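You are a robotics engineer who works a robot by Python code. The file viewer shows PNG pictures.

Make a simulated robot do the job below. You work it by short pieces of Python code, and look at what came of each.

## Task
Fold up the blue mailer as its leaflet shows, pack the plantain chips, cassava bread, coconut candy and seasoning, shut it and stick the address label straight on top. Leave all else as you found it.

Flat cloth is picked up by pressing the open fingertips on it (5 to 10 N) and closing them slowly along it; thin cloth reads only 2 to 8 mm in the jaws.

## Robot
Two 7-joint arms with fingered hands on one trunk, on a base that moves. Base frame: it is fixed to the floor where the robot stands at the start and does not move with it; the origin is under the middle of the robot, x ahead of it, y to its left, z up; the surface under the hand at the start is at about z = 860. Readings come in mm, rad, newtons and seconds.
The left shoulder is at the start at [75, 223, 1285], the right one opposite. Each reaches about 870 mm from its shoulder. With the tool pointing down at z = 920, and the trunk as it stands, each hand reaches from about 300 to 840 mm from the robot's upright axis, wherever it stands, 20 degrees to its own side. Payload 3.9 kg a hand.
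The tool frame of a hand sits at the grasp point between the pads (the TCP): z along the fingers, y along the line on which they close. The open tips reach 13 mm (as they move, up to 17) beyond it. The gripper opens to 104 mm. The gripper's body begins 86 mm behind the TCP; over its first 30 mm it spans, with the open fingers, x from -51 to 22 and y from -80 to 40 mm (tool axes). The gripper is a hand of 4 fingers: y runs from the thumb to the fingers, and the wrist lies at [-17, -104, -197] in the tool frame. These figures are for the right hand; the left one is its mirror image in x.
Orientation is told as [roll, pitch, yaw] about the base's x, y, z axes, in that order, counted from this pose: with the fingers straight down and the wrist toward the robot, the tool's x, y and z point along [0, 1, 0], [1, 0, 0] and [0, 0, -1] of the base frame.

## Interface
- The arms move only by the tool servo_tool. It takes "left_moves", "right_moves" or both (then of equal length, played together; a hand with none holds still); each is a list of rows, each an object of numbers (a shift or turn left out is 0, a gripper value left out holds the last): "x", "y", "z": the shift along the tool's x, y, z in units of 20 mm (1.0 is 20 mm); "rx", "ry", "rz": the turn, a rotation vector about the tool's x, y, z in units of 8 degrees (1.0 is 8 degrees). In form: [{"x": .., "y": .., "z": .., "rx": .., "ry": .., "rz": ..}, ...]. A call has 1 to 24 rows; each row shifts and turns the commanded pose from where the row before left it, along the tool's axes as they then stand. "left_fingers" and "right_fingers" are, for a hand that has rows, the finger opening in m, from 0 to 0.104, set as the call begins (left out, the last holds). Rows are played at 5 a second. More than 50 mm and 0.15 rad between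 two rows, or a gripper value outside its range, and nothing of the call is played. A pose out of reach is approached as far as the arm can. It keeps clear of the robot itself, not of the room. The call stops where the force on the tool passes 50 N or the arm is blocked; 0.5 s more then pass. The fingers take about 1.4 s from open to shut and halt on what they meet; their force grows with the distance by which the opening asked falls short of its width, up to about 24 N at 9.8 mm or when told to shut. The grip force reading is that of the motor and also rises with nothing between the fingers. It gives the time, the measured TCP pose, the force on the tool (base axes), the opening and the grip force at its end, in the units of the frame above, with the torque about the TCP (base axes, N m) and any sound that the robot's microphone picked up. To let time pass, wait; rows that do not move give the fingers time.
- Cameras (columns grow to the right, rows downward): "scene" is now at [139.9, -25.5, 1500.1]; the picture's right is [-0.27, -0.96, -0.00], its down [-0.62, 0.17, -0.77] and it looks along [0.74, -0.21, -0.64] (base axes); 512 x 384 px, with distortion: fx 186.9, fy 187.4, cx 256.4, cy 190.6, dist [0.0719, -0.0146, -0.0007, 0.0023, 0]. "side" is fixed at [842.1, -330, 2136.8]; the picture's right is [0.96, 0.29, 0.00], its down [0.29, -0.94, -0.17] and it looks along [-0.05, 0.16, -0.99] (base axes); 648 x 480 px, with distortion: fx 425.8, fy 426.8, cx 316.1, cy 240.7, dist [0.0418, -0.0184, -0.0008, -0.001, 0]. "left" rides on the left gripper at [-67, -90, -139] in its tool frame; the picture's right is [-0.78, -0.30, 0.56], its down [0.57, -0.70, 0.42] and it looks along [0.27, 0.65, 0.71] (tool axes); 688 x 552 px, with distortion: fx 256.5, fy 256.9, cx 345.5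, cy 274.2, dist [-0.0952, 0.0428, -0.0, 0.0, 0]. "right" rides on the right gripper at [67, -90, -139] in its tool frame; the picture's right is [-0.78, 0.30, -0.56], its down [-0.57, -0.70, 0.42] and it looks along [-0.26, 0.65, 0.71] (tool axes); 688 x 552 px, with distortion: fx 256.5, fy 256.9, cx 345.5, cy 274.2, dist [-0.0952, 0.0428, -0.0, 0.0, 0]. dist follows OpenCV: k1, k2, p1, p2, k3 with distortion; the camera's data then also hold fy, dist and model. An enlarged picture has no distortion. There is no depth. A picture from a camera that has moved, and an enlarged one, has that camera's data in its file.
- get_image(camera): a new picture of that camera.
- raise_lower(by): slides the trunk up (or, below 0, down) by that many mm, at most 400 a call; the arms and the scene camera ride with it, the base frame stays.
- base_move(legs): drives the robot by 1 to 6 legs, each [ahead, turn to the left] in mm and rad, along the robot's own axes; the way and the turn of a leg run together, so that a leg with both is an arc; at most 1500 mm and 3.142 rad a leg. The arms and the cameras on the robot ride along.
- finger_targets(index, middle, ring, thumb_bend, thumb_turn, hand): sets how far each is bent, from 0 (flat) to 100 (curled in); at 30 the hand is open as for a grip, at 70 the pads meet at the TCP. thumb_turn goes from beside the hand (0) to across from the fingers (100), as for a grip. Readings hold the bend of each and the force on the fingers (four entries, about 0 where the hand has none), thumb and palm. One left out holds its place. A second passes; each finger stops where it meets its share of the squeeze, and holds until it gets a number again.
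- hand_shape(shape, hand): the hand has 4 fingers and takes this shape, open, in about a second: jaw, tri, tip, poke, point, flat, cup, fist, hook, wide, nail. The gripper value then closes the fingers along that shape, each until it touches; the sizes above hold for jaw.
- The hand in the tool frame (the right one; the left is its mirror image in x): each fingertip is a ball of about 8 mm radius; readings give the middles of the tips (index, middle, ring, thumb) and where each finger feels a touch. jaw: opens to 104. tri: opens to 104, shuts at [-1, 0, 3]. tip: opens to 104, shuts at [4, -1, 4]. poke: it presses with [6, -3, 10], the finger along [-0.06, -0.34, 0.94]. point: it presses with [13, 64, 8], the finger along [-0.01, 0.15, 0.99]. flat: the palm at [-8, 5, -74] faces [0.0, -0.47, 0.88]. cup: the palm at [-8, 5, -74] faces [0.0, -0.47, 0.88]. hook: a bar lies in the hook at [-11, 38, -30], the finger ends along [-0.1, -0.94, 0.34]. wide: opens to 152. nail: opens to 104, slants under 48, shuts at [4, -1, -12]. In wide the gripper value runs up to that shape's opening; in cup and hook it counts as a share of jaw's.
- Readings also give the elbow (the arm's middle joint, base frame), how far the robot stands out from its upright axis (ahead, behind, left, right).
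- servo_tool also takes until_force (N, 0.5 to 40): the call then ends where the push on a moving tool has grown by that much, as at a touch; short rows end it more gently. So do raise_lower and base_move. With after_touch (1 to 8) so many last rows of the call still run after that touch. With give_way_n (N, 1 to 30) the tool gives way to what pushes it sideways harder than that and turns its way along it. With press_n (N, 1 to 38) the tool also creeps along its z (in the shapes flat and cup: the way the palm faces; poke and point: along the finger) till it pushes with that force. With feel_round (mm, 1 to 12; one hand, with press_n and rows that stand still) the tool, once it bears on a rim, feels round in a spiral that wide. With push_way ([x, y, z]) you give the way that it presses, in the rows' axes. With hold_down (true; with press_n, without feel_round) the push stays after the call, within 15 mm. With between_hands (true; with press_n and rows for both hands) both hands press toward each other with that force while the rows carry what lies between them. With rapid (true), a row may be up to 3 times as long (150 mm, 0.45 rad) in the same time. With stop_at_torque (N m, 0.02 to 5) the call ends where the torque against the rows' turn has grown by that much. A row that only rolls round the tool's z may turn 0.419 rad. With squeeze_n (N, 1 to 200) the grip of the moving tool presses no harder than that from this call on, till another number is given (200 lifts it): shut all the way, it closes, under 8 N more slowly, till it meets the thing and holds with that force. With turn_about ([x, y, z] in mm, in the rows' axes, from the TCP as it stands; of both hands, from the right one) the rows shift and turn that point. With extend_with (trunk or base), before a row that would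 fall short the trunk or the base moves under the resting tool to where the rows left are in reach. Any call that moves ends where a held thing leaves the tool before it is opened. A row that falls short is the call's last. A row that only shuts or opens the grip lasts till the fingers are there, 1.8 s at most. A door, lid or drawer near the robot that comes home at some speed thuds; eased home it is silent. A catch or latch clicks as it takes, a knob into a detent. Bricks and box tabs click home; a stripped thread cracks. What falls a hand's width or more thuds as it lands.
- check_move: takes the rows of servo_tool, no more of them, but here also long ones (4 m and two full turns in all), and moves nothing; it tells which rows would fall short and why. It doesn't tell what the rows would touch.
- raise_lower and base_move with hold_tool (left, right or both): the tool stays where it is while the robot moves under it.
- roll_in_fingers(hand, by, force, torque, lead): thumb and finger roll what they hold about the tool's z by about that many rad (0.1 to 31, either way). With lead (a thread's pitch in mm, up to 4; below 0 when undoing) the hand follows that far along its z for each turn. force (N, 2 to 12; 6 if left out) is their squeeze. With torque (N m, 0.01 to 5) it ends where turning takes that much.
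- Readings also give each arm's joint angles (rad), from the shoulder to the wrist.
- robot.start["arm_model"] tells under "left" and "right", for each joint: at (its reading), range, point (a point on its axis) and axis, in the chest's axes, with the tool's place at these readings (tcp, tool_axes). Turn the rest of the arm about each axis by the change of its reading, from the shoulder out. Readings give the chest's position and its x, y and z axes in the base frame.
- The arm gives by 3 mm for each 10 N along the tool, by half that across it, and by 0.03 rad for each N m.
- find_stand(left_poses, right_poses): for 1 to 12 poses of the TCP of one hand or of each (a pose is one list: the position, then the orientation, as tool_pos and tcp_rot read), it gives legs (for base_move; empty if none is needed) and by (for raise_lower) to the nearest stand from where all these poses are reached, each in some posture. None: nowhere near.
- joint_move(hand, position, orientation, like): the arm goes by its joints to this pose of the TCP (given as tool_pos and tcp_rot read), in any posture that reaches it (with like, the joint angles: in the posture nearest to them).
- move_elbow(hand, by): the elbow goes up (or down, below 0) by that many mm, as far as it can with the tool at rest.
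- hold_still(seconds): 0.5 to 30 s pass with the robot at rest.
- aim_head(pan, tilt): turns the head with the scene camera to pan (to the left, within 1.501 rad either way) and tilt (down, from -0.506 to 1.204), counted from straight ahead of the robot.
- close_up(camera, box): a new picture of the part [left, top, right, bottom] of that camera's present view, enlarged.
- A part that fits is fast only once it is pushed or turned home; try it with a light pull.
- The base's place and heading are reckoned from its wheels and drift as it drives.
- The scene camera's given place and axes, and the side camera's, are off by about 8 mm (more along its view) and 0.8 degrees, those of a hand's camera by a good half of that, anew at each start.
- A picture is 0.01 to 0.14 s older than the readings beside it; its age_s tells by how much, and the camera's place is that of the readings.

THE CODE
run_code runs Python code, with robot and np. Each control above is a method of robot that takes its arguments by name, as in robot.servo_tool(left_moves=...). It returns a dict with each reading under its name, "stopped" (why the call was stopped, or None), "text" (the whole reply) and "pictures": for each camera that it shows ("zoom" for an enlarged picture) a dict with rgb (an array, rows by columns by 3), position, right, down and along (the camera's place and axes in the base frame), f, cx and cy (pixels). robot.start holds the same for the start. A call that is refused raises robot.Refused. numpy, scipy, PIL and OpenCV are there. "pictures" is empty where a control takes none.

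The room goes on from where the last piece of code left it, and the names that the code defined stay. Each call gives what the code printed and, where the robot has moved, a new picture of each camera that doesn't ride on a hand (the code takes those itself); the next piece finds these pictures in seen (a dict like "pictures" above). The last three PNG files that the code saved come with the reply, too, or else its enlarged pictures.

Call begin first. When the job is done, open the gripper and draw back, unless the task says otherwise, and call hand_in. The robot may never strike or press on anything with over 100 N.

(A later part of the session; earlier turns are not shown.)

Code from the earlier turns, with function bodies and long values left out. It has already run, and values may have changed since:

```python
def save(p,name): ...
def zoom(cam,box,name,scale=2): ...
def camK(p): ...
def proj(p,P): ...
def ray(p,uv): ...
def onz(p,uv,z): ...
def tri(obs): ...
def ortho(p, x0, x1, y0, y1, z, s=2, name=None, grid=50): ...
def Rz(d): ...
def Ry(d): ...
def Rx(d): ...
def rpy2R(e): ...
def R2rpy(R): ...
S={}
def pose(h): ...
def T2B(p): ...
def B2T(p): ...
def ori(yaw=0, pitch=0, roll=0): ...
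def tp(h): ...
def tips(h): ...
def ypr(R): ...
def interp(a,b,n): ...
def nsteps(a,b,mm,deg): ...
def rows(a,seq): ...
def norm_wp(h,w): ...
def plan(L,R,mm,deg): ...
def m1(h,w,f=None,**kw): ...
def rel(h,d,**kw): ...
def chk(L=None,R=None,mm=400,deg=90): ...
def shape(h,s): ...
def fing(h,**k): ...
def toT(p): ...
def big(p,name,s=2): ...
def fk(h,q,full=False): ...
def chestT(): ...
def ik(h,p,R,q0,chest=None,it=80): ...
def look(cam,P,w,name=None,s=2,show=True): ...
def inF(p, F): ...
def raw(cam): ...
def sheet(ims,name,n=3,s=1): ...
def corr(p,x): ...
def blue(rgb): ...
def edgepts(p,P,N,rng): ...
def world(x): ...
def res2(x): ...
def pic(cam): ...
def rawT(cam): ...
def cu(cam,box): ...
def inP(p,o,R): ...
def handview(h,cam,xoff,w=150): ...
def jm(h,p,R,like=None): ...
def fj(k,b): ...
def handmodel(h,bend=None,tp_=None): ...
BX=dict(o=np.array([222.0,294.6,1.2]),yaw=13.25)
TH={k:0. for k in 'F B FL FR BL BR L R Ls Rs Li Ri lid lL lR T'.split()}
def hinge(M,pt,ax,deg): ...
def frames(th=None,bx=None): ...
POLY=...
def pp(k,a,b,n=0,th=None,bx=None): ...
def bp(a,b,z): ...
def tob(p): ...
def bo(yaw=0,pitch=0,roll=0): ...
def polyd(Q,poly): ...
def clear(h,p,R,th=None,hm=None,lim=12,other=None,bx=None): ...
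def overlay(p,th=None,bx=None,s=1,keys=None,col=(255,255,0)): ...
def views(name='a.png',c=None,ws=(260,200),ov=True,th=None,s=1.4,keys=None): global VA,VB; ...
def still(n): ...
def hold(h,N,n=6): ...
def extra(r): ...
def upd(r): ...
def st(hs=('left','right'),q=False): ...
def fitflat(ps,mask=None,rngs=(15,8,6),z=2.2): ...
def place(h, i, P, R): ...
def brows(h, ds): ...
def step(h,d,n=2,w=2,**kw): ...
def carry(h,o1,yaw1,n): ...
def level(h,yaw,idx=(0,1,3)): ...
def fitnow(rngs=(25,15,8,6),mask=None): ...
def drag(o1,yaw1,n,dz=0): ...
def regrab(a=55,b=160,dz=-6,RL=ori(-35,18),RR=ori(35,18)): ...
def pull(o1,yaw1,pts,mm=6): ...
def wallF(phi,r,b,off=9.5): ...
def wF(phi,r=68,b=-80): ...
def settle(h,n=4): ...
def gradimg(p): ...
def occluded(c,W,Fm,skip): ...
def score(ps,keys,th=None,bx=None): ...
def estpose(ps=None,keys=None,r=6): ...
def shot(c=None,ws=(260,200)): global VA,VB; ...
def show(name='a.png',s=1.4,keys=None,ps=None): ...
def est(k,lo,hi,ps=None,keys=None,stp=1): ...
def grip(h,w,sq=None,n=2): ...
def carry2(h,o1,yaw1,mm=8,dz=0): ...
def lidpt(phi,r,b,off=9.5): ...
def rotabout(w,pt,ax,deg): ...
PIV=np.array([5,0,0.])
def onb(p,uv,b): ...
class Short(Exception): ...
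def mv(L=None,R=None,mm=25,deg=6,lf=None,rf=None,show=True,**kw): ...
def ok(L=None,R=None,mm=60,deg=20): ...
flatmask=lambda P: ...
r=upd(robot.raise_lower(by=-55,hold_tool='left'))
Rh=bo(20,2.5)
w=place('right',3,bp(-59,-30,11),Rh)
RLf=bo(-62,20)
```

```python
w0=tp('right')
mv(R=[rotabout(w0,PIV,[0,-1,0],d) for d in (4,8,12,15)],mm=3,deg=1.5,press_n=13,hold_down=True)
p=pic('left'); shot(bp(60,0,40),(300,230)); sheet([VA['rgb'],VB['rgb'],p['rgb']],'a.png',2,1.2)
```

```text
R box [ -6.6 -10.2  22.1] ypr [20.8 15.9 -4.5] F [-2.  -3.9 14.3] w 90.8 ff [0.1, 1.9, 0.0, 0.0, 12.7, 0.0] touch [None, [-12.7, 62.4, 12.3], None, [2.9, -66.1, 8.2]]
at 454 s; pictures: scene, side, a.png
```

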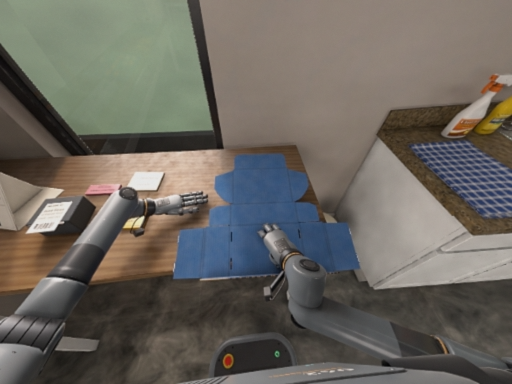

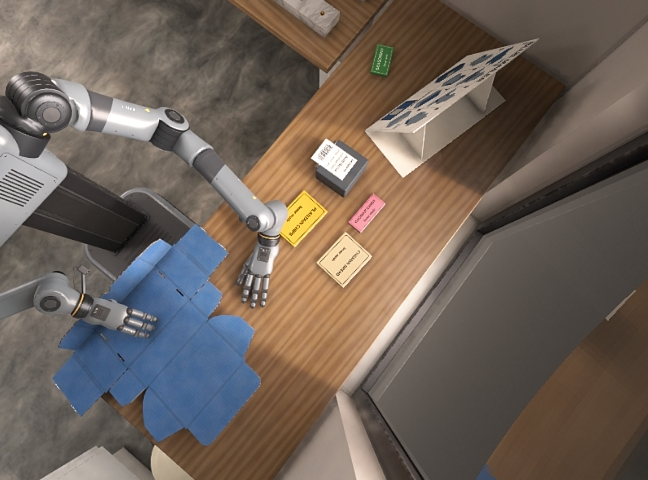

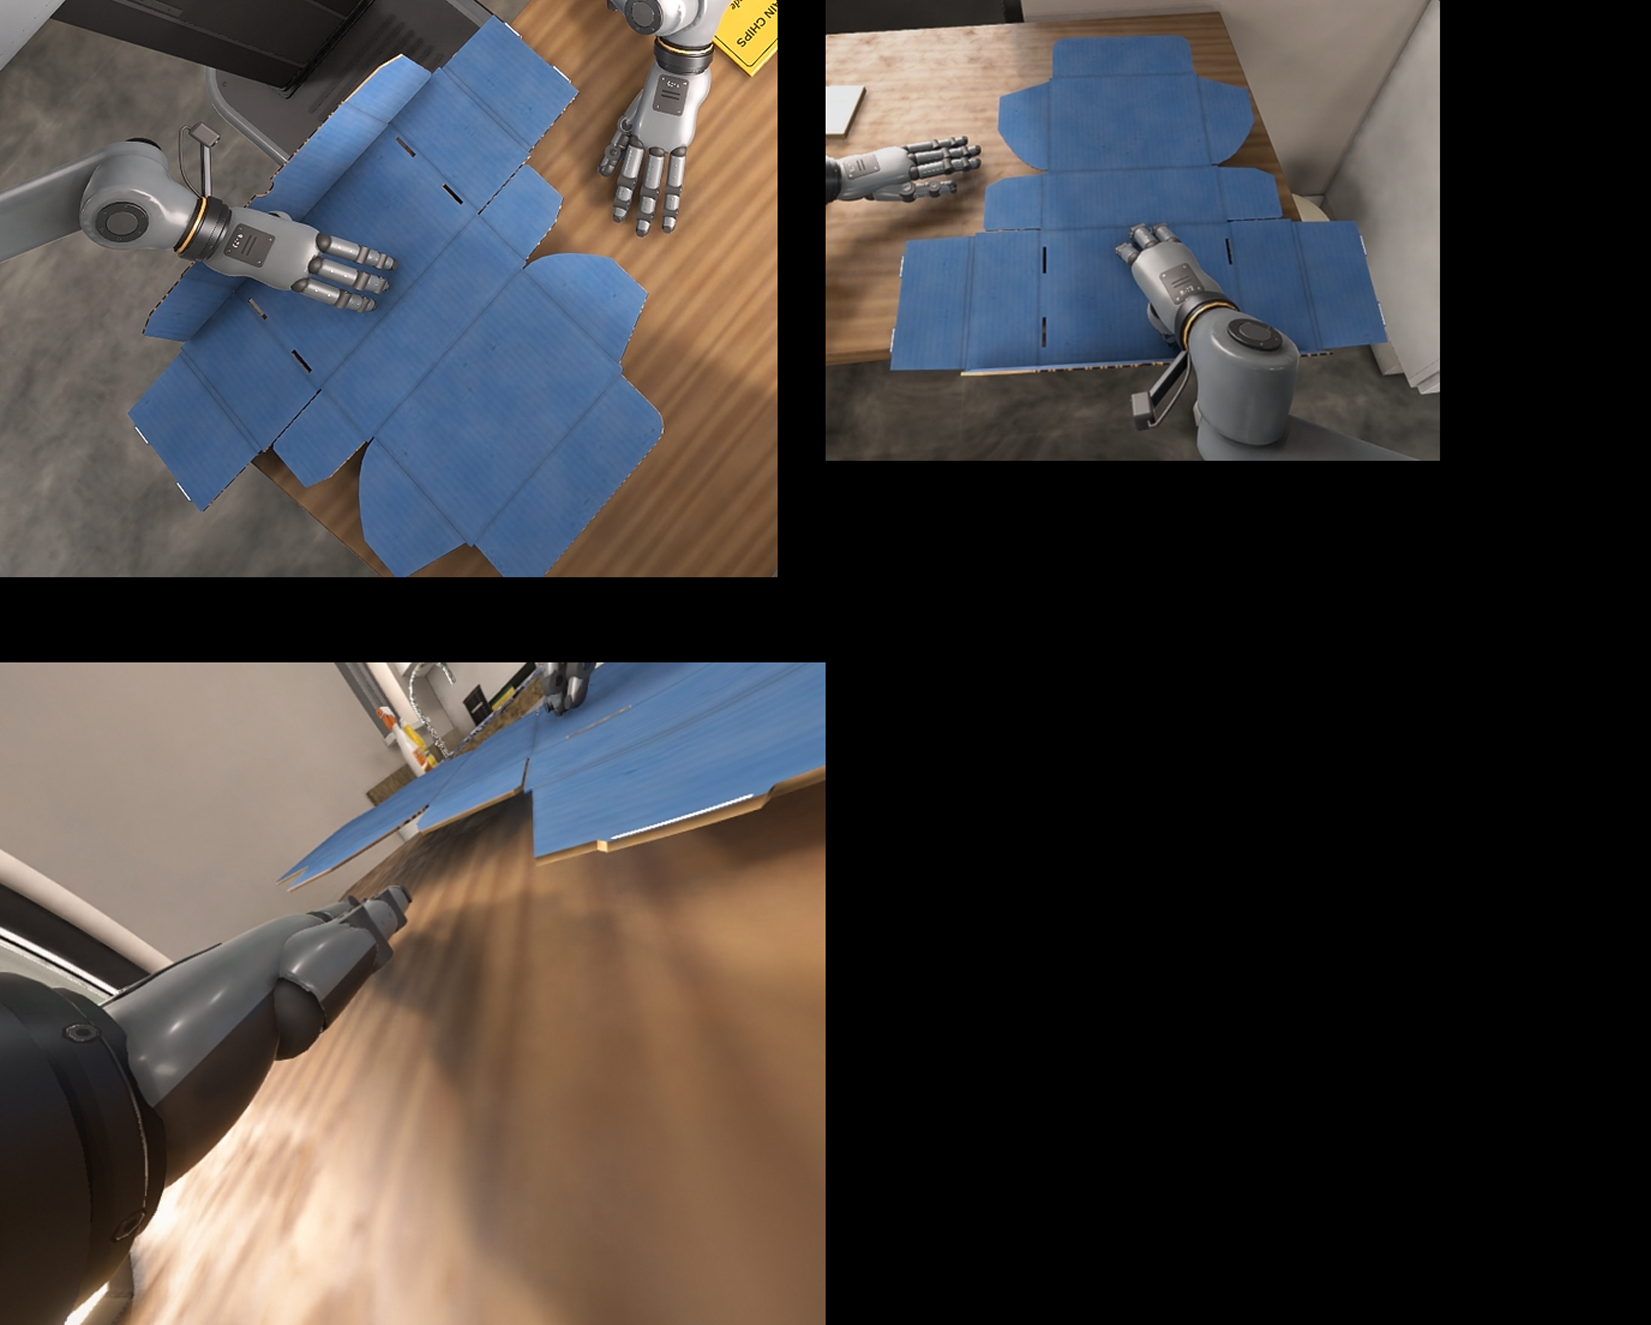

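```python
RLf=bo(-62,13)
mv(L=[place('left',0,bp(195,225,26),RLf),place('left',0,bp(225,122,22),RLf)],mm=10)
mv(L=place('left',0,bp(225,122,32),RLf),mm=5,show=False)
mv(R=[rotabout(w0,PIV,[0,-1,0],d) for d in (12,8,4,0,-2)],mm=3,deg=1.5,press_n=18,hold_down=True); st(['left'])
def touchpose(h,w,keys,th,side=-1,hm=None):
    # shift pose along the normal of keys[0] till the hand just touches the panels from that side
    C,r,nm=hm or handmodel(h); W=C@w[1].T+w[0]; Fm=frames(th); n=Fm[keys[0]][:3,2]; best=None
    for k in keys:
        M=Fm[k]; Q=(W-M[:3,3])@M[:3,:3]; Q0=Q.copy(); Q0[:,2]=0; d=polyd(Q0,POLY[k]); m=d<r
        if not m.any(): continue
        gap=np.where(m,side*Q[:,2]-np.sqrt(np.clip(r**2-d**2,0,None))-1.2,1e9); i=gap.argmin()
        if best is None or gap[i]<best[0]: best=(gap[i],k,nm[i],Q[i,:2].round())
    return (w[0]-side*n*best[0],w[1]),best
def wB(phi,r=145):
    R=bo(np.interp(phi,[15,45,80],[-62,-75,-90]),np.interp(phi,[15,60],[13,15]))
    return touchpose('left',place('left',0,lidpt(phi,r,122),R),['lid','lL','B','BL'],{'B':phi})
for phi in(20,30,45,60,75,90,105,123):
    w,b=wB(phi); print(phi,b[1:],clear('left',*w,th={'B':phi},other=True),'|',clear('right',*tp('right'),th={'B':phi}),np.round(ik('left',*w,S['left_joint angles'])[0],2).tolist())
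ok(L=[wB(p)[0] for p in (25,35,45,55,65,75)])
```

```text
L box [199.8 205.8 -25. ] ypr [-62.1  13.3  -0.2] F [ 1.  -0.  -0.8] w 96.0 ff [0.0, 0.0, 0.0, 0.0, 0.0, 0.1]  
R box [ 0.2 -6.7 12.4] ypr [19.8  1.6  1.1] F [-2.7 -3.3 15.1] w 89.0 ff [0.0, 11.0, 0.1, 0.0, 4.3, 0.1] touch [None, [-14.6, 61.6, 12.0], None, [2.6, -64.0, 7.3]] 
L box [198.5 209.9 -14.2] ypr [-62.1  12.4   0. ] F [-0.3  1.  -3.2] w 96.0 ff [0.5, 0.0, 0.0, 0.1, 2.9, 0.0] touch [[-17.2, 44.0, -74.2], None, None, [-45.6, 58.0, -53.1]] 
20 ('lL', 'mid1', array([237., 194.])) lL:mid1 -0, table:ring3 -5 | floor:th3 -1, B:ring3 9, table:mid3 3 [0.52, 0.45, -0.46, 1.2, 1.37, -0.96, -1.06]
30 ('lL', 'idx1', array([224., 191.])) lL:idx1 -1 | floor:th3 -1, B:ring3 9, table:mid3 3 [0.56, 0.49, -0.46, 1.22, 1.42, -1.05, -1.09]
45 ('lL', 'th2', array([215., 176.])) lL:th2 -0 | floor:th3 -1, B:ring3 9, table:mid3 3 [0.61, 0.53, -0.46, 1.24, 1.51, -1.16, -1.14]
60 ('lL', 'th3', array([221., 162.])) lL:th3 0 | floor:th3 -1, B:ring3 9, table:mid3 3 [0.63, 0.6, -0.47, 1.32, 1.61, -1.24, -1.16]
75 ('lL', 'th3', array([230., 165.])) lL:th3 -0 | floor:th3 -1, B:ring3 8, table:mid3 3 [0.63, 0.68, -0.49, 1.43, 1.69, -1.31, -1.16]
90 ('lL', 'th3', array([237., 166.])) lL:th3 0 | floor:th3 -1, B:ring2 1, table:mid3 3 [0.55, 0.76, -0.48, 1.62, 1.73, -1.3, -1.11]
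105 ('lL', 'th3', array([243., 166.])) lL:th3 0 | floor:th3 -1, B:ring1 -10, lid:ring1 -2, table:mid3 3 [0.42, 0.83, -0.45, 1.81, 1.72, -1.27, -1.05]
123 ('lL', 'th3', array([248., 166.])) lL:th3 0 | floor:th3 -1, B:mid2 -9, lid:palm -14, T:wrist -12, table:mid3 3 [0.25, 0.89, -0.41, 1.99, 1.69, -1.22, -1.03]
CHK every row is in reach | left fingertips at the last pose, as now bent (base frame): [[559.0, -431.0, 993.0], [581.0, -452.0, 990.0], [610.0, -451.0, 988.0], [553.0, -383.0, 1004.0]]
at 464 s; pictures: scene, side
```

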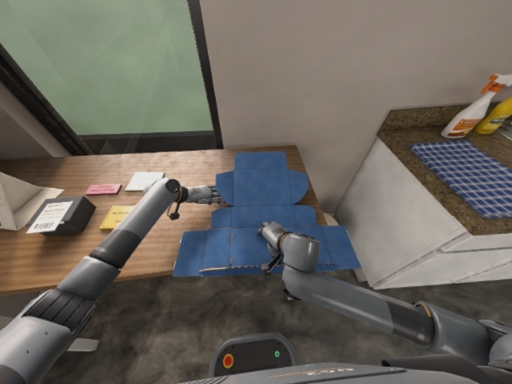

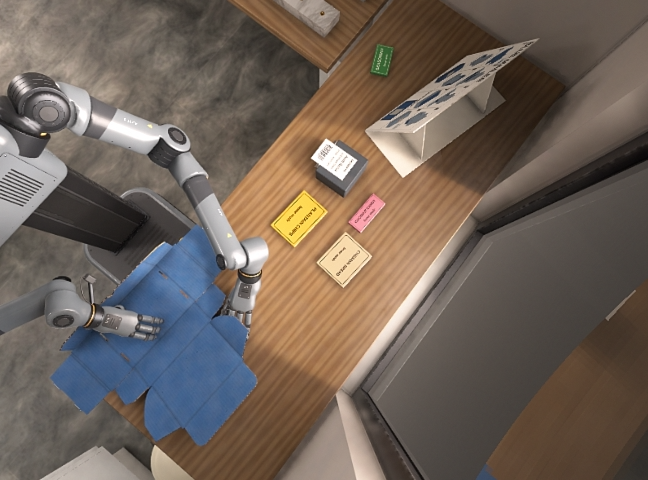

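```python
for ps in((32,40,48),(56,64,72,78)):
    mv(L=[wB(p)[0] for p in ps],mm=8); st(['right'])
TH['B']=75; shot(bp(60,0,100),(300,260)); est('B',55,90,keys=['B','BR','BL']); est('lid',-10,30); est('lL',-10,50); show()
```

```text
L box [207.1 210.6  33.8] ypr [-76.3  14.9   0.4] F [ 0.4  1.4 -2.6] w 0.0 ff [0.0, 0.0, 0.1, 0.0, 2.8, 0.1] touch [None, None, None, [-45.6, 64.8, -48.8]] 
R box [ 0.8 -6.8 13. ] ypr [19.8  1.7  0.9] F [-3.  -1.1 17.6] w 90.6 ff [0.1, 11.7, 0.0, 0.1, 5.4, 0.0] touch [None, [-14.9, 64.2, 12.2], None, [4.8, -64.6, 8.3]] 
L box [161.6 205.8  94. ] ypr [-88.7  14.9  -0.1] F [ 1.6  0.1 -0.6] w 96.3 ff [1.1, 0.1, 0.0, 0.0, 0.9, 0.1] touch [[-21.3, 102.1, -30.0], None, None, [-43.5, 66.3, -48.7]] 
R box [ 1.  -5.7 13.5] ypr [20.1  1.8  0.7] F [-1.8 -1.  17.9] w 90.9 ff [0.0, 11.3, 0.0, 0.1, 7.0, 0.0] touch [None, [-13.6, 63.1, 11.8], None, [3.5, -64.6, 7.7]] 
B [(72.0, 0.429), (65.0, 0.4), (85.0, 0.22)] med 0.306
lid [(2.0, 0.443), (-7.0, 0.373), (27.0, 0.151)] med 0.22
lL [(24.0, 0.334), (7.0, 0.333), (-1.0, 0.333)] med 0.27
at 472 s; pictures: scene, side, a.png
```

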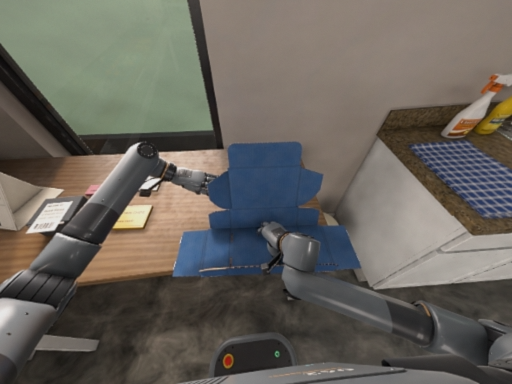

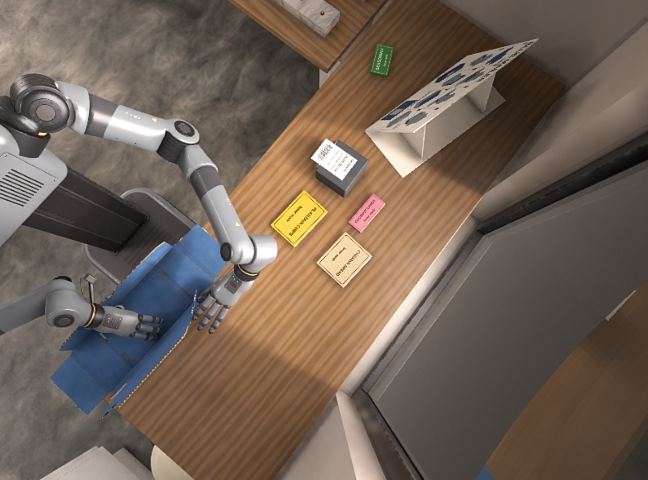

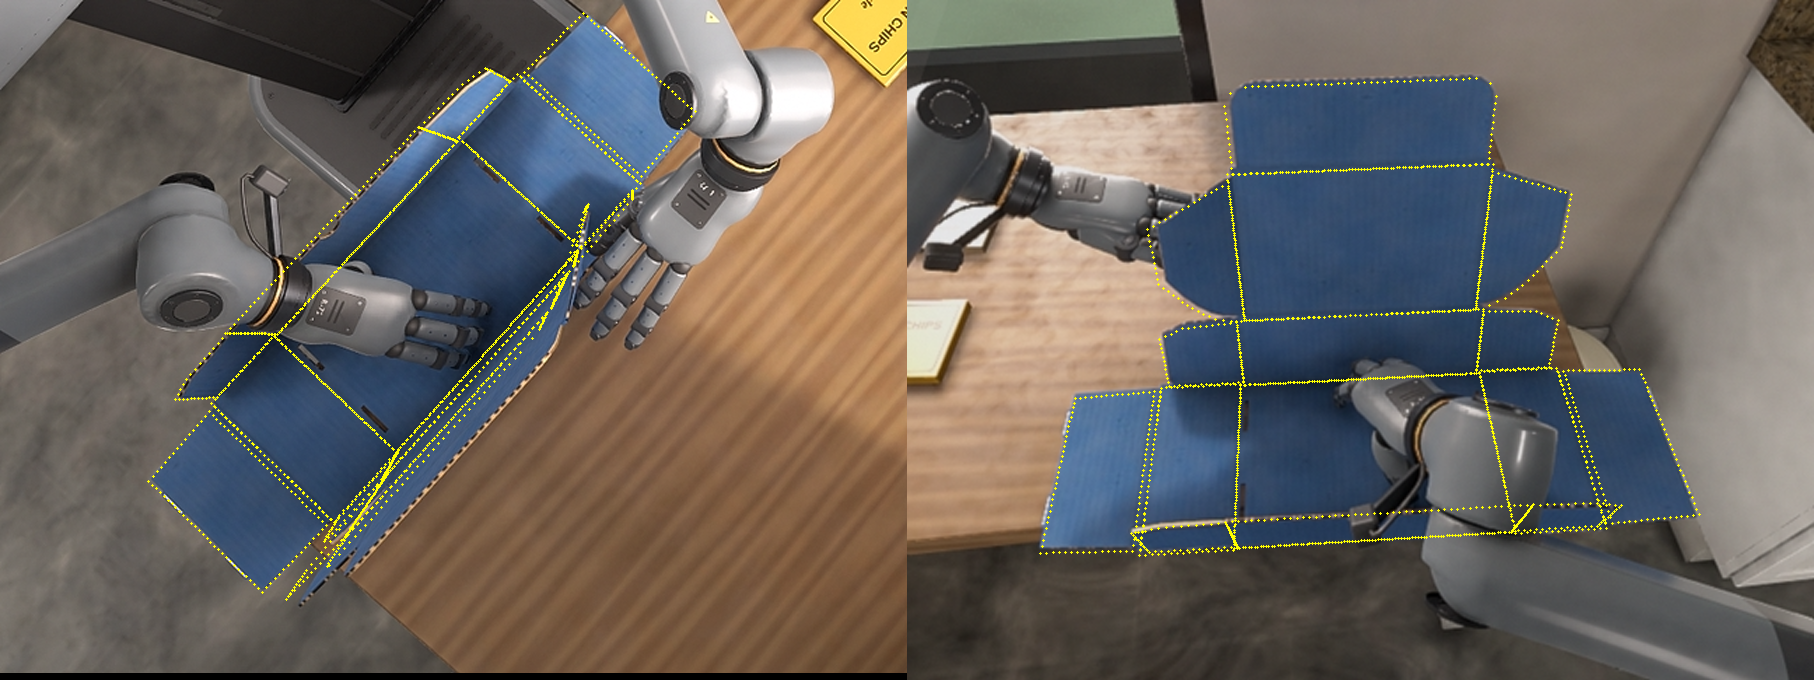

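```python
TH.update(B=66,lid=2,lL=25)
TH.update(lid=0,lL=0)
mv(L=[wB(p)[0] for p in (70,60,50,40,32)],mm=10)
mv(L=(tp('left')[0]+Rz(BX['yaw'])@[-10,95,15],None))
rel('right',[0,0,135],show=False)
mv(R=(bp(10,-200,135),bo(75,10)),show=False)
shape('right','flat')
fing('left',thumb_turn=95,thumb_bend=100); settle('left'); fing('left',thumb_turn=95,thumb_bend=100,index=0,middle=0,ring=0); settle('left'); print(S['left_fingertips'],S['left_bend'])
shot(bp(60,0,60),(300,260)); estpose(keys=['L','Li','R','Ri','floor']); est('F',76,100); est('B',15,50,keys=['B','BR','BL']); est('lid',-10,30,keys=['lid','T']); est('lL',-10,50); show()
```

```text
L box [211.9 209.   -7.7] ypr [-69.7  14.2  -0.1] F [-0.1  0.2  0.3] w 96.3 ff [0.0, 0.0, 0.1, 0.0, 0.0, 0.0]  
L box [202.8 300.8   5.8] ypr [-69.7  14.2  -0.1] F [-0.1  0.8  0.3] w 96.3 ff [0.0, 0.0, 0.0, 0.1, 0.0, 0.1]  
[[-16.8, 94.3, -23.5], [10.4, 106.2, -18.6], [39.1, 98.9, -25.2], [-14.5, 34.5, -27.3]] [0.0, 0.0, 0.0, 98.0, 97.0]
pose [45.13, 246.59, -3.54] 0.533
F [(88.0, 0.512), (76.0, 0.368), (100.0, 0.291)] med 0.355
B [(38.0, 0.503), (34.0, 0.501), (25.0, 0.424)] med 0.417
lid [(-4.0, 0.507), (15.0, 0.195), (28.0, 0.174)] med 0.204
lL [(26.0, 0.831)] med 0.67
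at 491 s; pictures: scene, side, a.png
```

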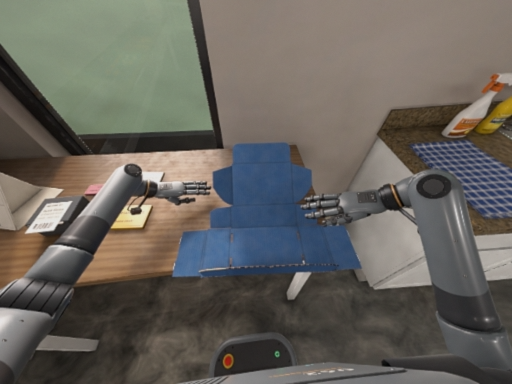

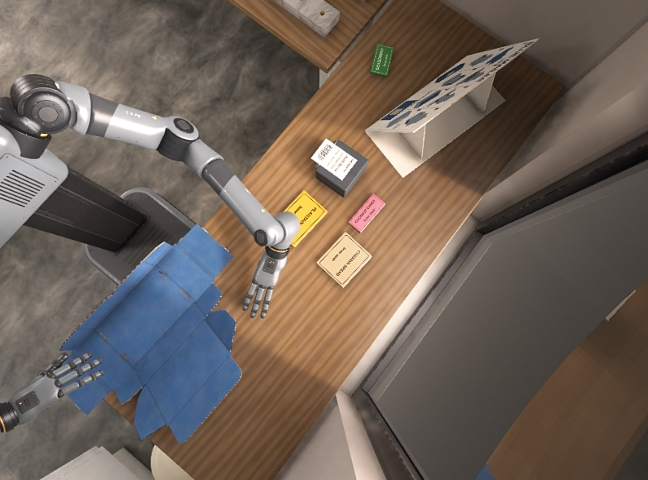

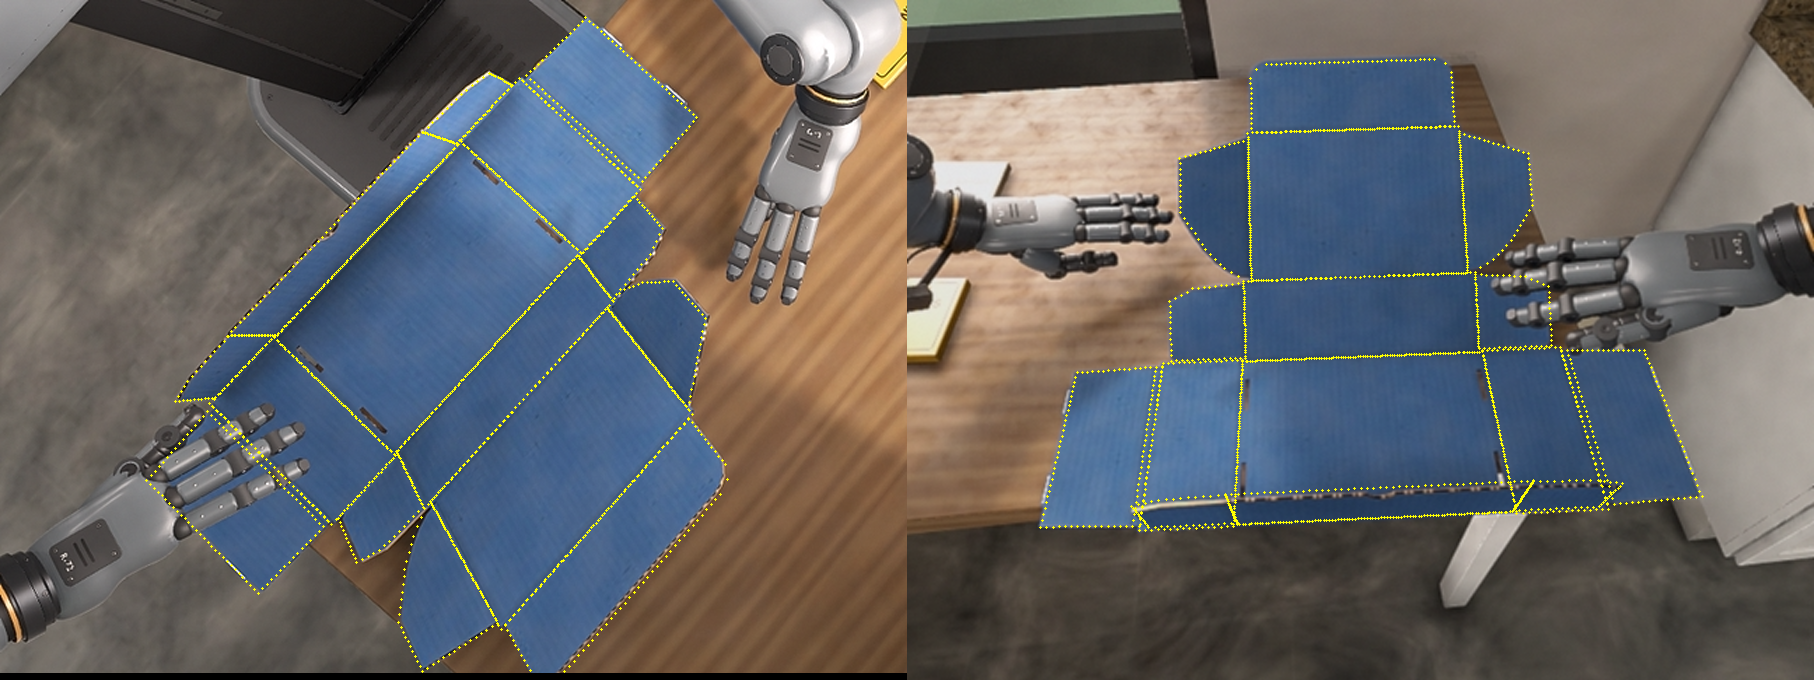

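```python
TH.update(B=35,lid=0,F=86)
RRf=bo(82,15); settle('right')
w=place('right',1,bp(2,-35,11),RRf); print([clear('right',*w,th={'B':x},lim=20) for x in (35,127)])
mv(R=[(w[0]+[0,0,90],RRf),(w[0]+[0,0,8],RRf)]); hold('right',11,10); print(tob(tips('right')))
def wB(phi,r=115):
    R=bo(np.interp(phi,[30,80],[-72,-88]),np.interp(phi,[30,60],[15,12]))
    return touchpose('left',place('left',0,lidpt(phi,r,92),R),['lid','lL','B','BL'],{'B':phi})
for phi in(30,45,60,75,90,105,125):
    w,b=wB(phi); print(phi,b[1:],clear('left',*w,th={'B':phi},other=True),'|',np.round(ik('left',*w,S['left_joint angles'])[0],2).tolist())
w=wB(30)[0]
ok(L=[(w[0]+[-10,110,0],w[1]),w]+[wB(p)[0] for p in (45,60,75,90,105,125)])
```

```text
['floor:idx2 -3, F:th3 15, table:idx2 -0', 'floor:idx2 -3, F:th3 15, B:palm 14, lid:ring1 16, BR:palm 13, lR:wrist 13, table:idx2 -0']
R box [ -21.9 -130.1  -26.7] ypr [82.  15.3  0.3] F [-0.9  0.3 -0.2] w 0.0 ff [0.0, 0.1, 0.1, 0.0, 0.1, 0.1]  
R box [ -22.7 -132.2  -43.6] ypr [82.1 16.8 -0.3] F [ 1.2  0.4 12.3] w 0.0 ff [2.1, 5.1, 3.4, 0.0, 0.0, 0.0] touch [[17.0, 95.1, -20.3], [-10.2, 105.9, -16.7], [-38.7, 96.7, -19.2], None] 
[[-28.7 -45.5   9.2]
 [  0.8 -37.6   9.3]
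 [ 28.  -51.2   9.1]
 [-59.4 -87.4  17.2]]
30 ('lL', 'idx1', array([198., 168.])) lid:mid2 6, BL:th2 10, lL:palm -3 | [0.51, 0.5, -0.5, 1.36, 1.42, -1.04, -1.06]
45 ('lL', 'palm', array([218., 179.])) lid:idx2 11, lL:palm -1 | [0.55, 0.55, -0.52, 1.41, 1.47, -1.12, -1.04]
60 ('lL', 'palm', array([232., 173.])) lid:idx3 3, lL:palm -0 | [0.55, 0.64, -0.55, 1.55, 1.52, -1.18, -1.0]
75 ('lid', 'idx3', array([196.,  92.])) lid:idx3 -0, lL:idx2 5 | [0.55, 0.7, -0.56, 1.63, 1.59, -1.22, -1.02]
90 ('lid', 'idx3', array([196.,  92.])) lid:idx3 0, lL:idx2 6 | [0.49, 0.75, -0.55, 1.75, 1.6, -1.21, -0.99]
105 ('lid', 'idx3', array([197.,  92.])) lid:idx3 0, lL:idx2 6 | [0.4, 0.8, -0.54, 1.87, 1.58, -1.19, -0.96]
125 ('lid', 'idx3', array([197.,  92.])) lid:idx3 -0, lL:idx2 5 | [0.29, 0.83, -0.53, 1.99, 1.54, -1.15, -0.94]
CHK every row is in reach | left fingertips at the last pose, as now bent (base frame): [[428.0, -408.0, 960.0], [450.0, -430.0, 958.0], [479.0, -433.0, 963.0], [454.0, -353.0, 951.0]]
at 496 s; pictures: scene, side
```

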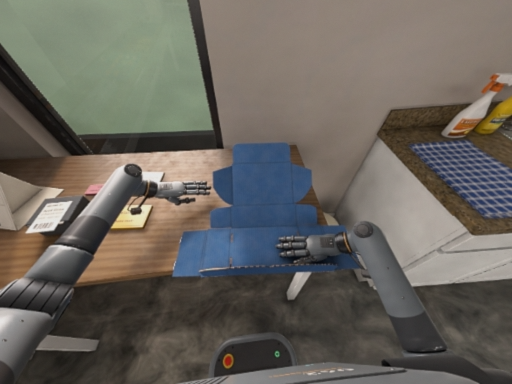

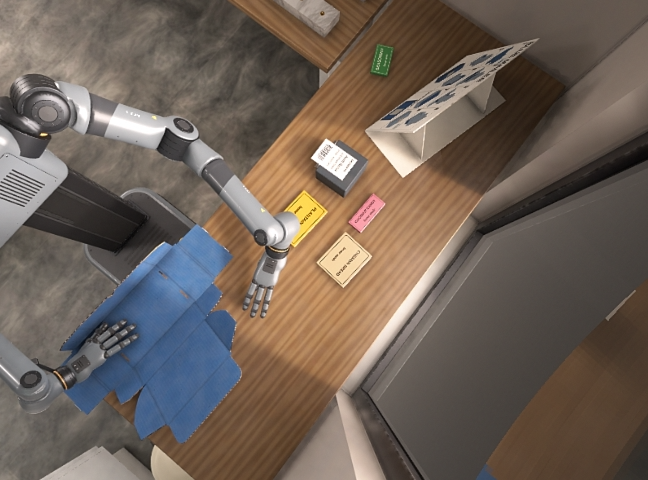

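```python
hold('right',15,6)
w=wB(29)[0]
mv(L=[(w[0]+[-10,110,0],w[1]),w],mm=12)
for ps in((40,50,60,70),(80,90,100),(110,118)):
    mv(L=[wB(p)[0] for p in ps],mm=7); st(['right'])
TH['B']=115; shot(bp(20,0,100),(300,300)); estpose(keys=['L','Li','R','Ri','F','FL','FR']); est('B',100,130); est('lid',-10,30,keys=['lid','T']); show()
```

```text
R box [ -23.8 -131.2  -43.6] ypr [82.3 17.7 -0.5] F [ 0.9  2.1 15.5] w 0.0 ff [3.4, 8.6, 3.0, 0.1, 0.1, 0.0] touch [[17.5, 94.2, -18.8], [-10.7, 104.6, -15.2], [-38.4, 95.0, -18.3], None] 
L box [181.2 177.7  -9.2] ypr [-72.1  14.7  -0.1] F [0.6 0.8 0.2] w 46.7 ff [0.0, 0.0, 0.0, 0.1, 0.0, 0.0]  
L box [139.3 180.8  63.9] ypr [-84.5  12.1  -0.1] F [ 1.1 -0.2 -0.3] w 46.1 ff [1.4, 0.0, 0.0, 0.1, 0.0, 0.1] touch [[-22.4, 73.0, -44.6], None, None, None] 
R box [ -22.8 -130.5  -42.2] ypr [82.4 17.8 -0.5] F [ 0.   2.4 14.5] w 95.8 ff [2.3, 11.7, 0.6, 0.0, 0.1, 0.0] touch [[16.7, 92.5, -18.1], [-10.9, 103.7, -15.1], [-39.0, 95.6, -16.5], None] 
L box [ 83.5 181.8  73.3] ypr [-87.9  12.    0.1] F [ 1.7 -0.3 -0.1] w 49.5 ff [1.7, 0.0, 0.0, 0.0, 0.0, 0.1] touch [[-23.2, 98.2, -26.1], None, None, None] 
R box [ -22.8 -131.   -42.5] ypr [82.4 17.8 -0.5] F [ 0.3  1.7 13.9] w 0.0 ff [1.6, 12.1, 0.8, 0.0, 0.0, 0.0] touch [[17.4, 94.0, -18.2], [-10.8, 104.4, -15.0], [-38.8, 94.9, -18.5], None] 
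L box [ 51.  183.   59.7] ypr [-87.7  12.1  -0.1] F [ 1.9 -0.5  0.7] w 52.6 ff [1.5, 0.0, 0.0, 0.1, 0.1, 0.1] touch [[-23.1, 100.3, -29.3], None, None, None] 
R box [ -22.8 -130.4  -42.3] ypr [82.4 17.8 -0.5] F [ 0.5  3.4 14.6] w 96.0 ff [1.7, 12.6, 0.3, 0.1, 0.1, 0.1] touch [[17.1, 93.6, -18.1], [-10.9, 103.5, -15.1], None, None] 
pose [45.53, 247.74, -3.42] 0.344
B [(120.0, 0.493), (100.0, 0.226), (104.0, 0.225)] med 0.234
lid [(0.0, 0.477), (19.0, 0.217), (15.0, 0.203)] med 0.199
at 509 s; pictures: scene, side, a.png
```

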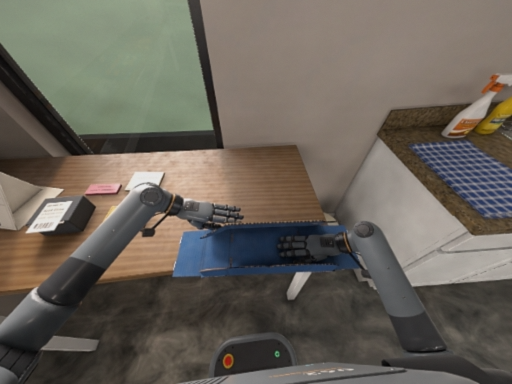

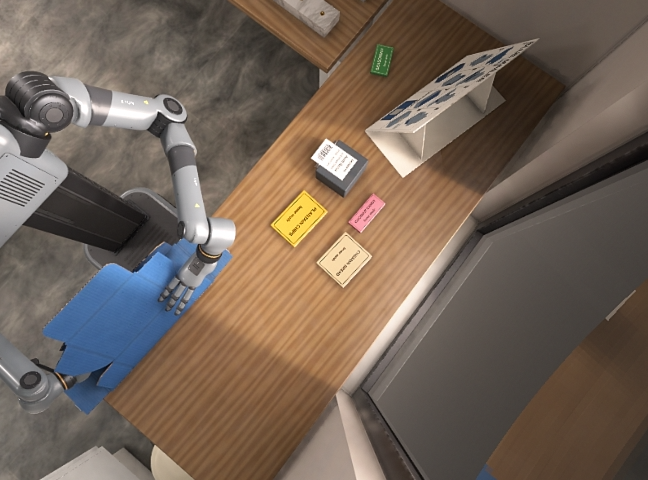

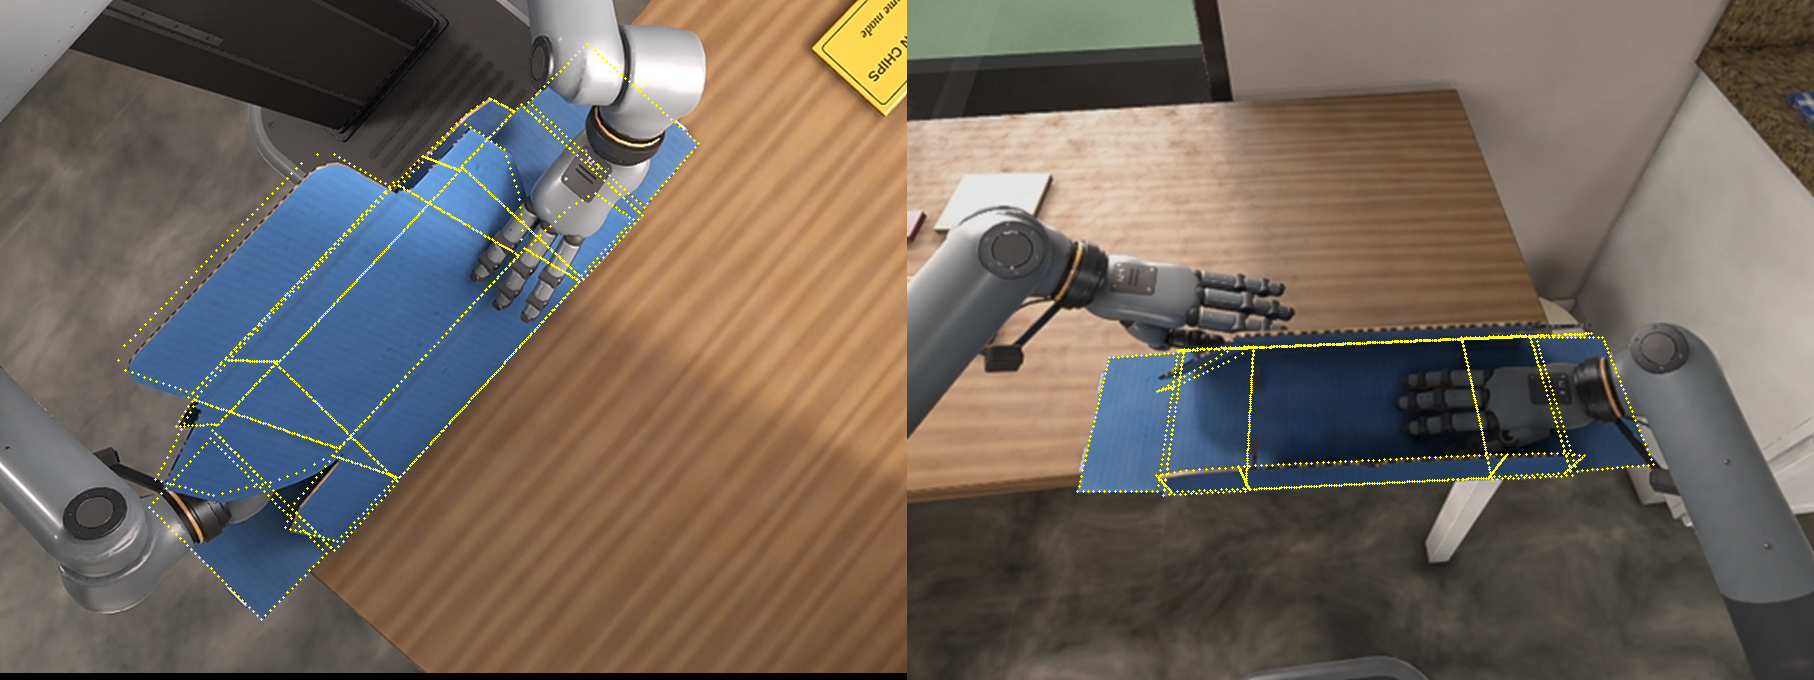

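```python
TH.update(B=118,lid=0)
mv(L=[wB(p)[0] for p in (110,100,90,80,70)],mm=10)
TH['B']=85; shot(bp(20,0,120),(300,300)); PR=pic('right'); PL=pic('left'); est('B',70,100,keys=['B','BL','BR'],ps=[VA,VB,PR,PL],stp=.5); est('lid',-10,30,keys=['lid','T','lR'],stp=.5); est('lL',0,50); show(ps=[VA,VB,PR,PL],s=1.3)
```

```text
L box [138.  183.   54.6] ypr [-85.5  11.9  -0.1] F [-0.2  0.1 -0.1] w 48.5 ff [0.2, 0.0, 0.0, 0.1, 0.0, 0.0]  
B [(77.0, 0.481), (72.0, 0.427), (97.0, 0.307)] med 0.295
lid [(0.0, 0.575), (-7.0, 0.483), (23.5, 0.212)] med 0.204
lL [(0.0, 0.635), (9.0, 0.503), (41.0, 0.351)] med 0.35
at 513 s; pictures: scene, side, a.png
```

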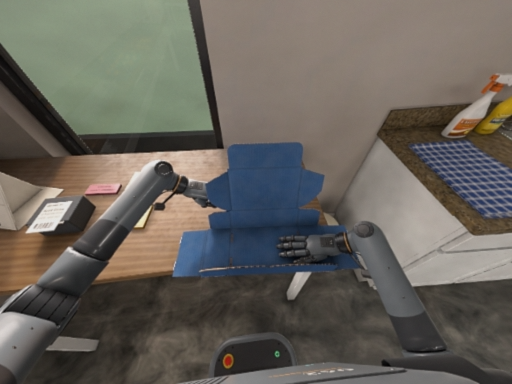

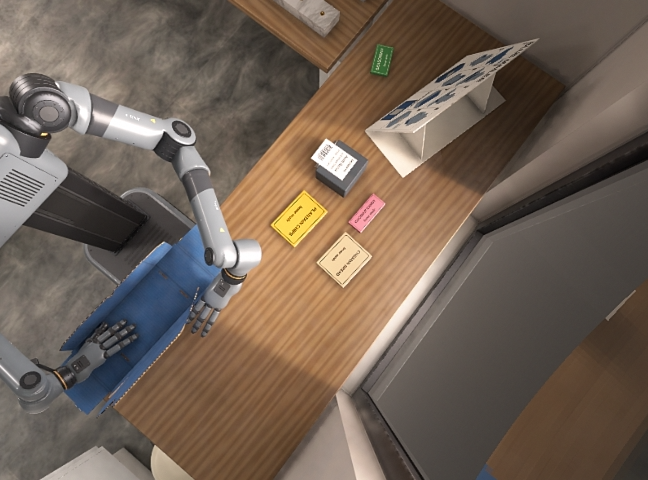

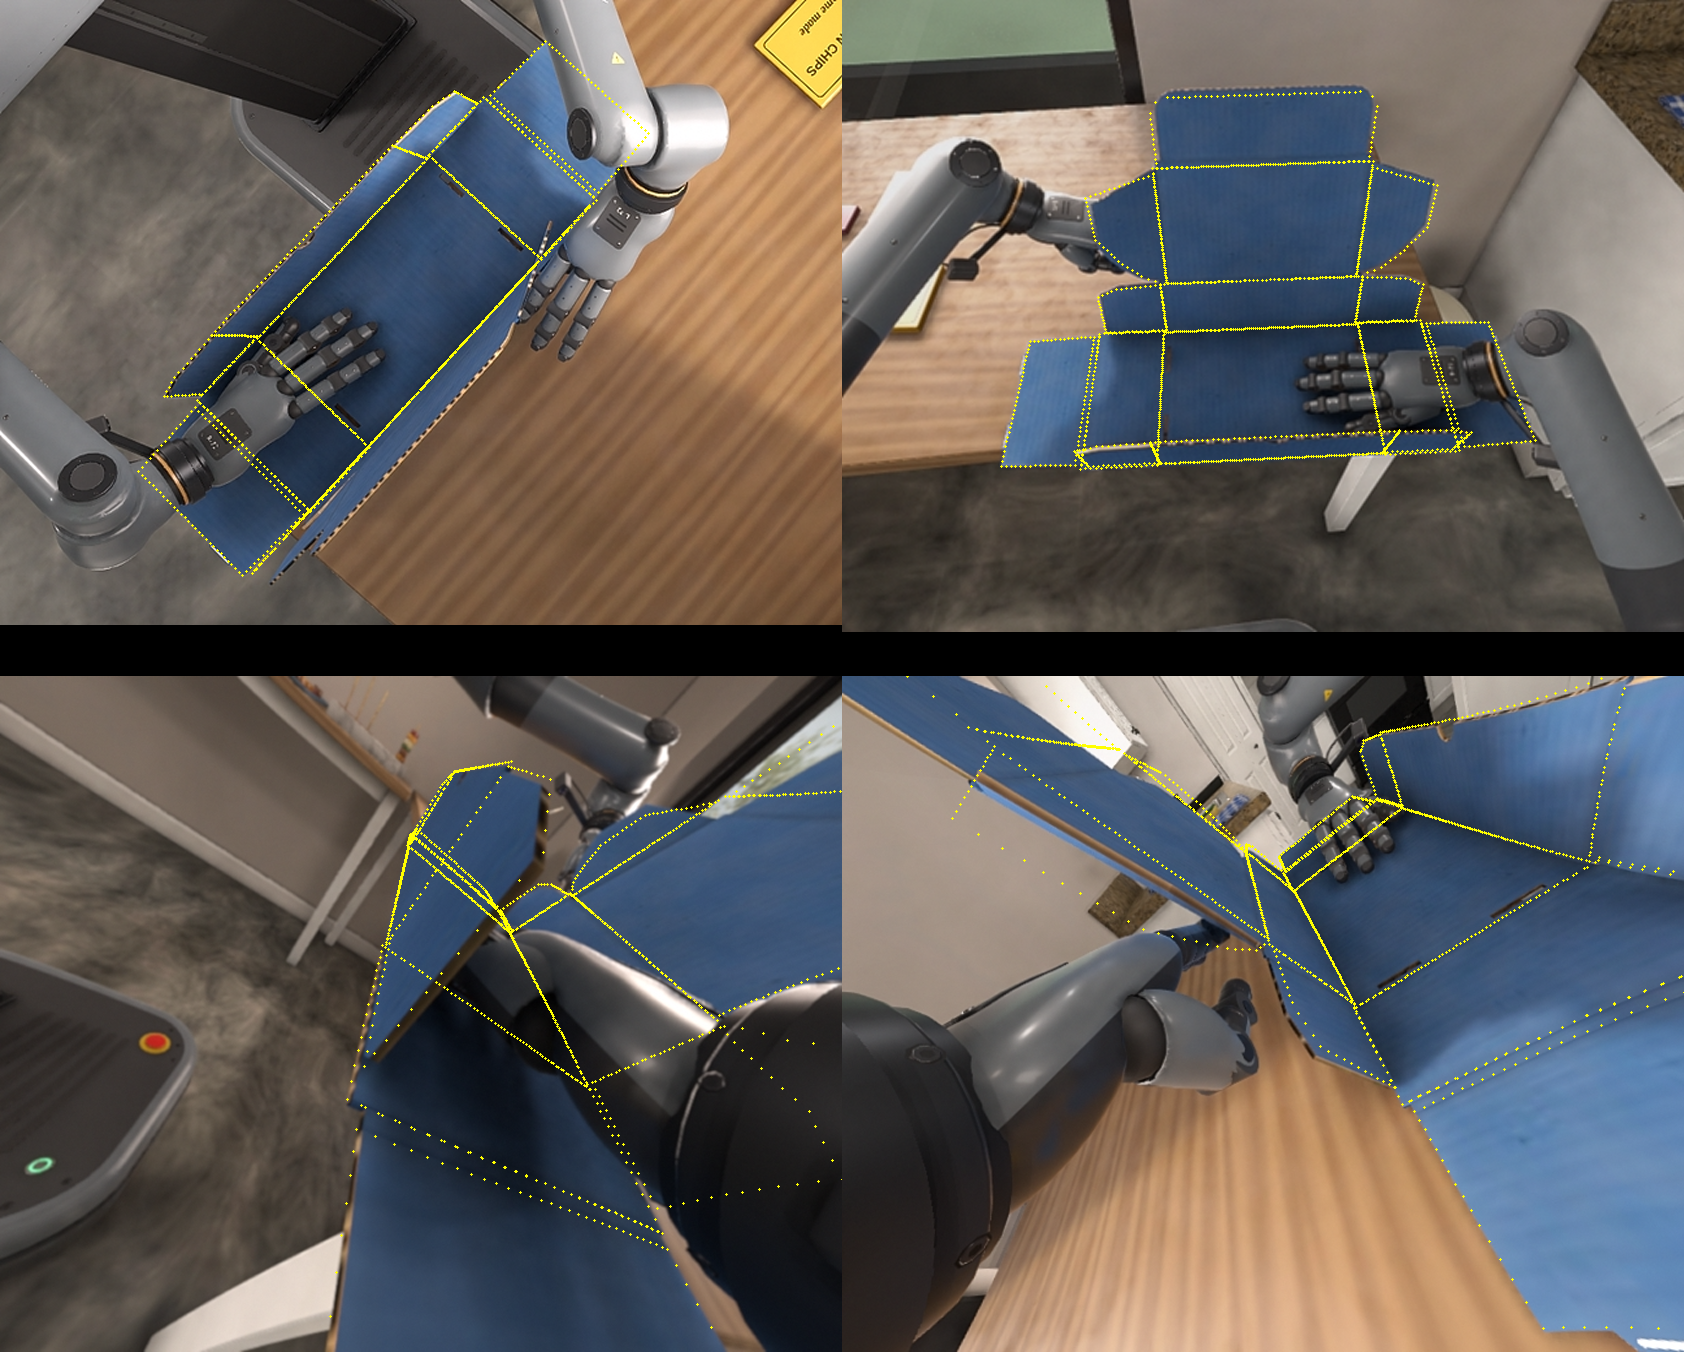

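```python
TH.update(B=72,lid=0,lL=26)
print([clear('right',*tp('right'),th={'B':x},lim=20) for x in (130,135)])
mv(L=[wB(p)[0] for p in (80,90,100,110,118,125,132)],mm=9); st(['right'])
shot(bp(20,0,100),(300,300)); PL=pic('left'); est('B',115,140,keys=['B','BL','BR'],ps=[VA,PL],stp=.5); est('lid',-10,30,keys=['lid','lR'],ps=[VA],stp=.5)
TH.update(lid=0)
mv(L=[wB(p)[0] for p in (120,110,100,90,80,70)],mm=10)
TH['B']=85; shot(bp(20,0,120),(300,300)); PR=pic('right'); PL=pic('left'); est('B',79,100,keys=['B','BL','BR','lid','lR'],ps=[VA,VB,PR,PL],stp=.5); est('lid',-4,10,keys=['lid','T','lR'],stp=.5); est('lL',10,50); show(ps=[VA,VB,PR,PL],s=1.3)
```

```text
['floor:idx2 -5, F:th3 13, B:ring1 17, lid:ring1 18, FR:th2 20, BR:palm 14, R:th2 14, lR:palm 17, table:idx2 -3', 'floor:idx2 -5, F:th3 13, B:ring1 10, lid:ring1 11, FR:th2 20, BR:palm 7, R:th2 14, lR:palm 10, table:idx2 -3']
L box [ 25.8 180.9  47.7] ypr [-87.5  12.3   0.2] F [ 2.  -0.3  1.3] w 46.7 ff [1.9, 0.1, 0.0, 0.0, 0.1, 0.0] touch [[-20.6, 94.0, -20.6], None, None, None] 
R box [ -23.6 -131.6  -42.6] ypr [82.1 18.  -0.3] F [ 1.   2.9 15.7] w 95.8 ff [2.4, 13.1, 0.1, 0.0, 0.1, 0.1] touch [[16.7, 93.3, -18.1], [-10.6, 104.5, -15.3], None, None] 
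B [(129.0, 0.51), (116.5, 0.304)] med 0.315
lid [(5.0, 0.35), (25.5, 0.134), (27.5, 0.133)] med 0.166
L box [136.4 181.6  61.7] ypr [-85.3  11.6   0.1] F [0.5 0.  0. ] w 46.6 ff [0.1, 0.1, 0.0, 0.0, 0.0, 0.0]  
B [(90.0, 0.279), (79.0, 0.256), (97.5, 0.223)] med 0.212
lid [(1.5, 0.4), (9.5, 0.257), (-4.0, 0.2)] med 0.238
lL [(21.0, 0.583)] med 0.355
at 521 s; pictures: scene, side, a.png
```

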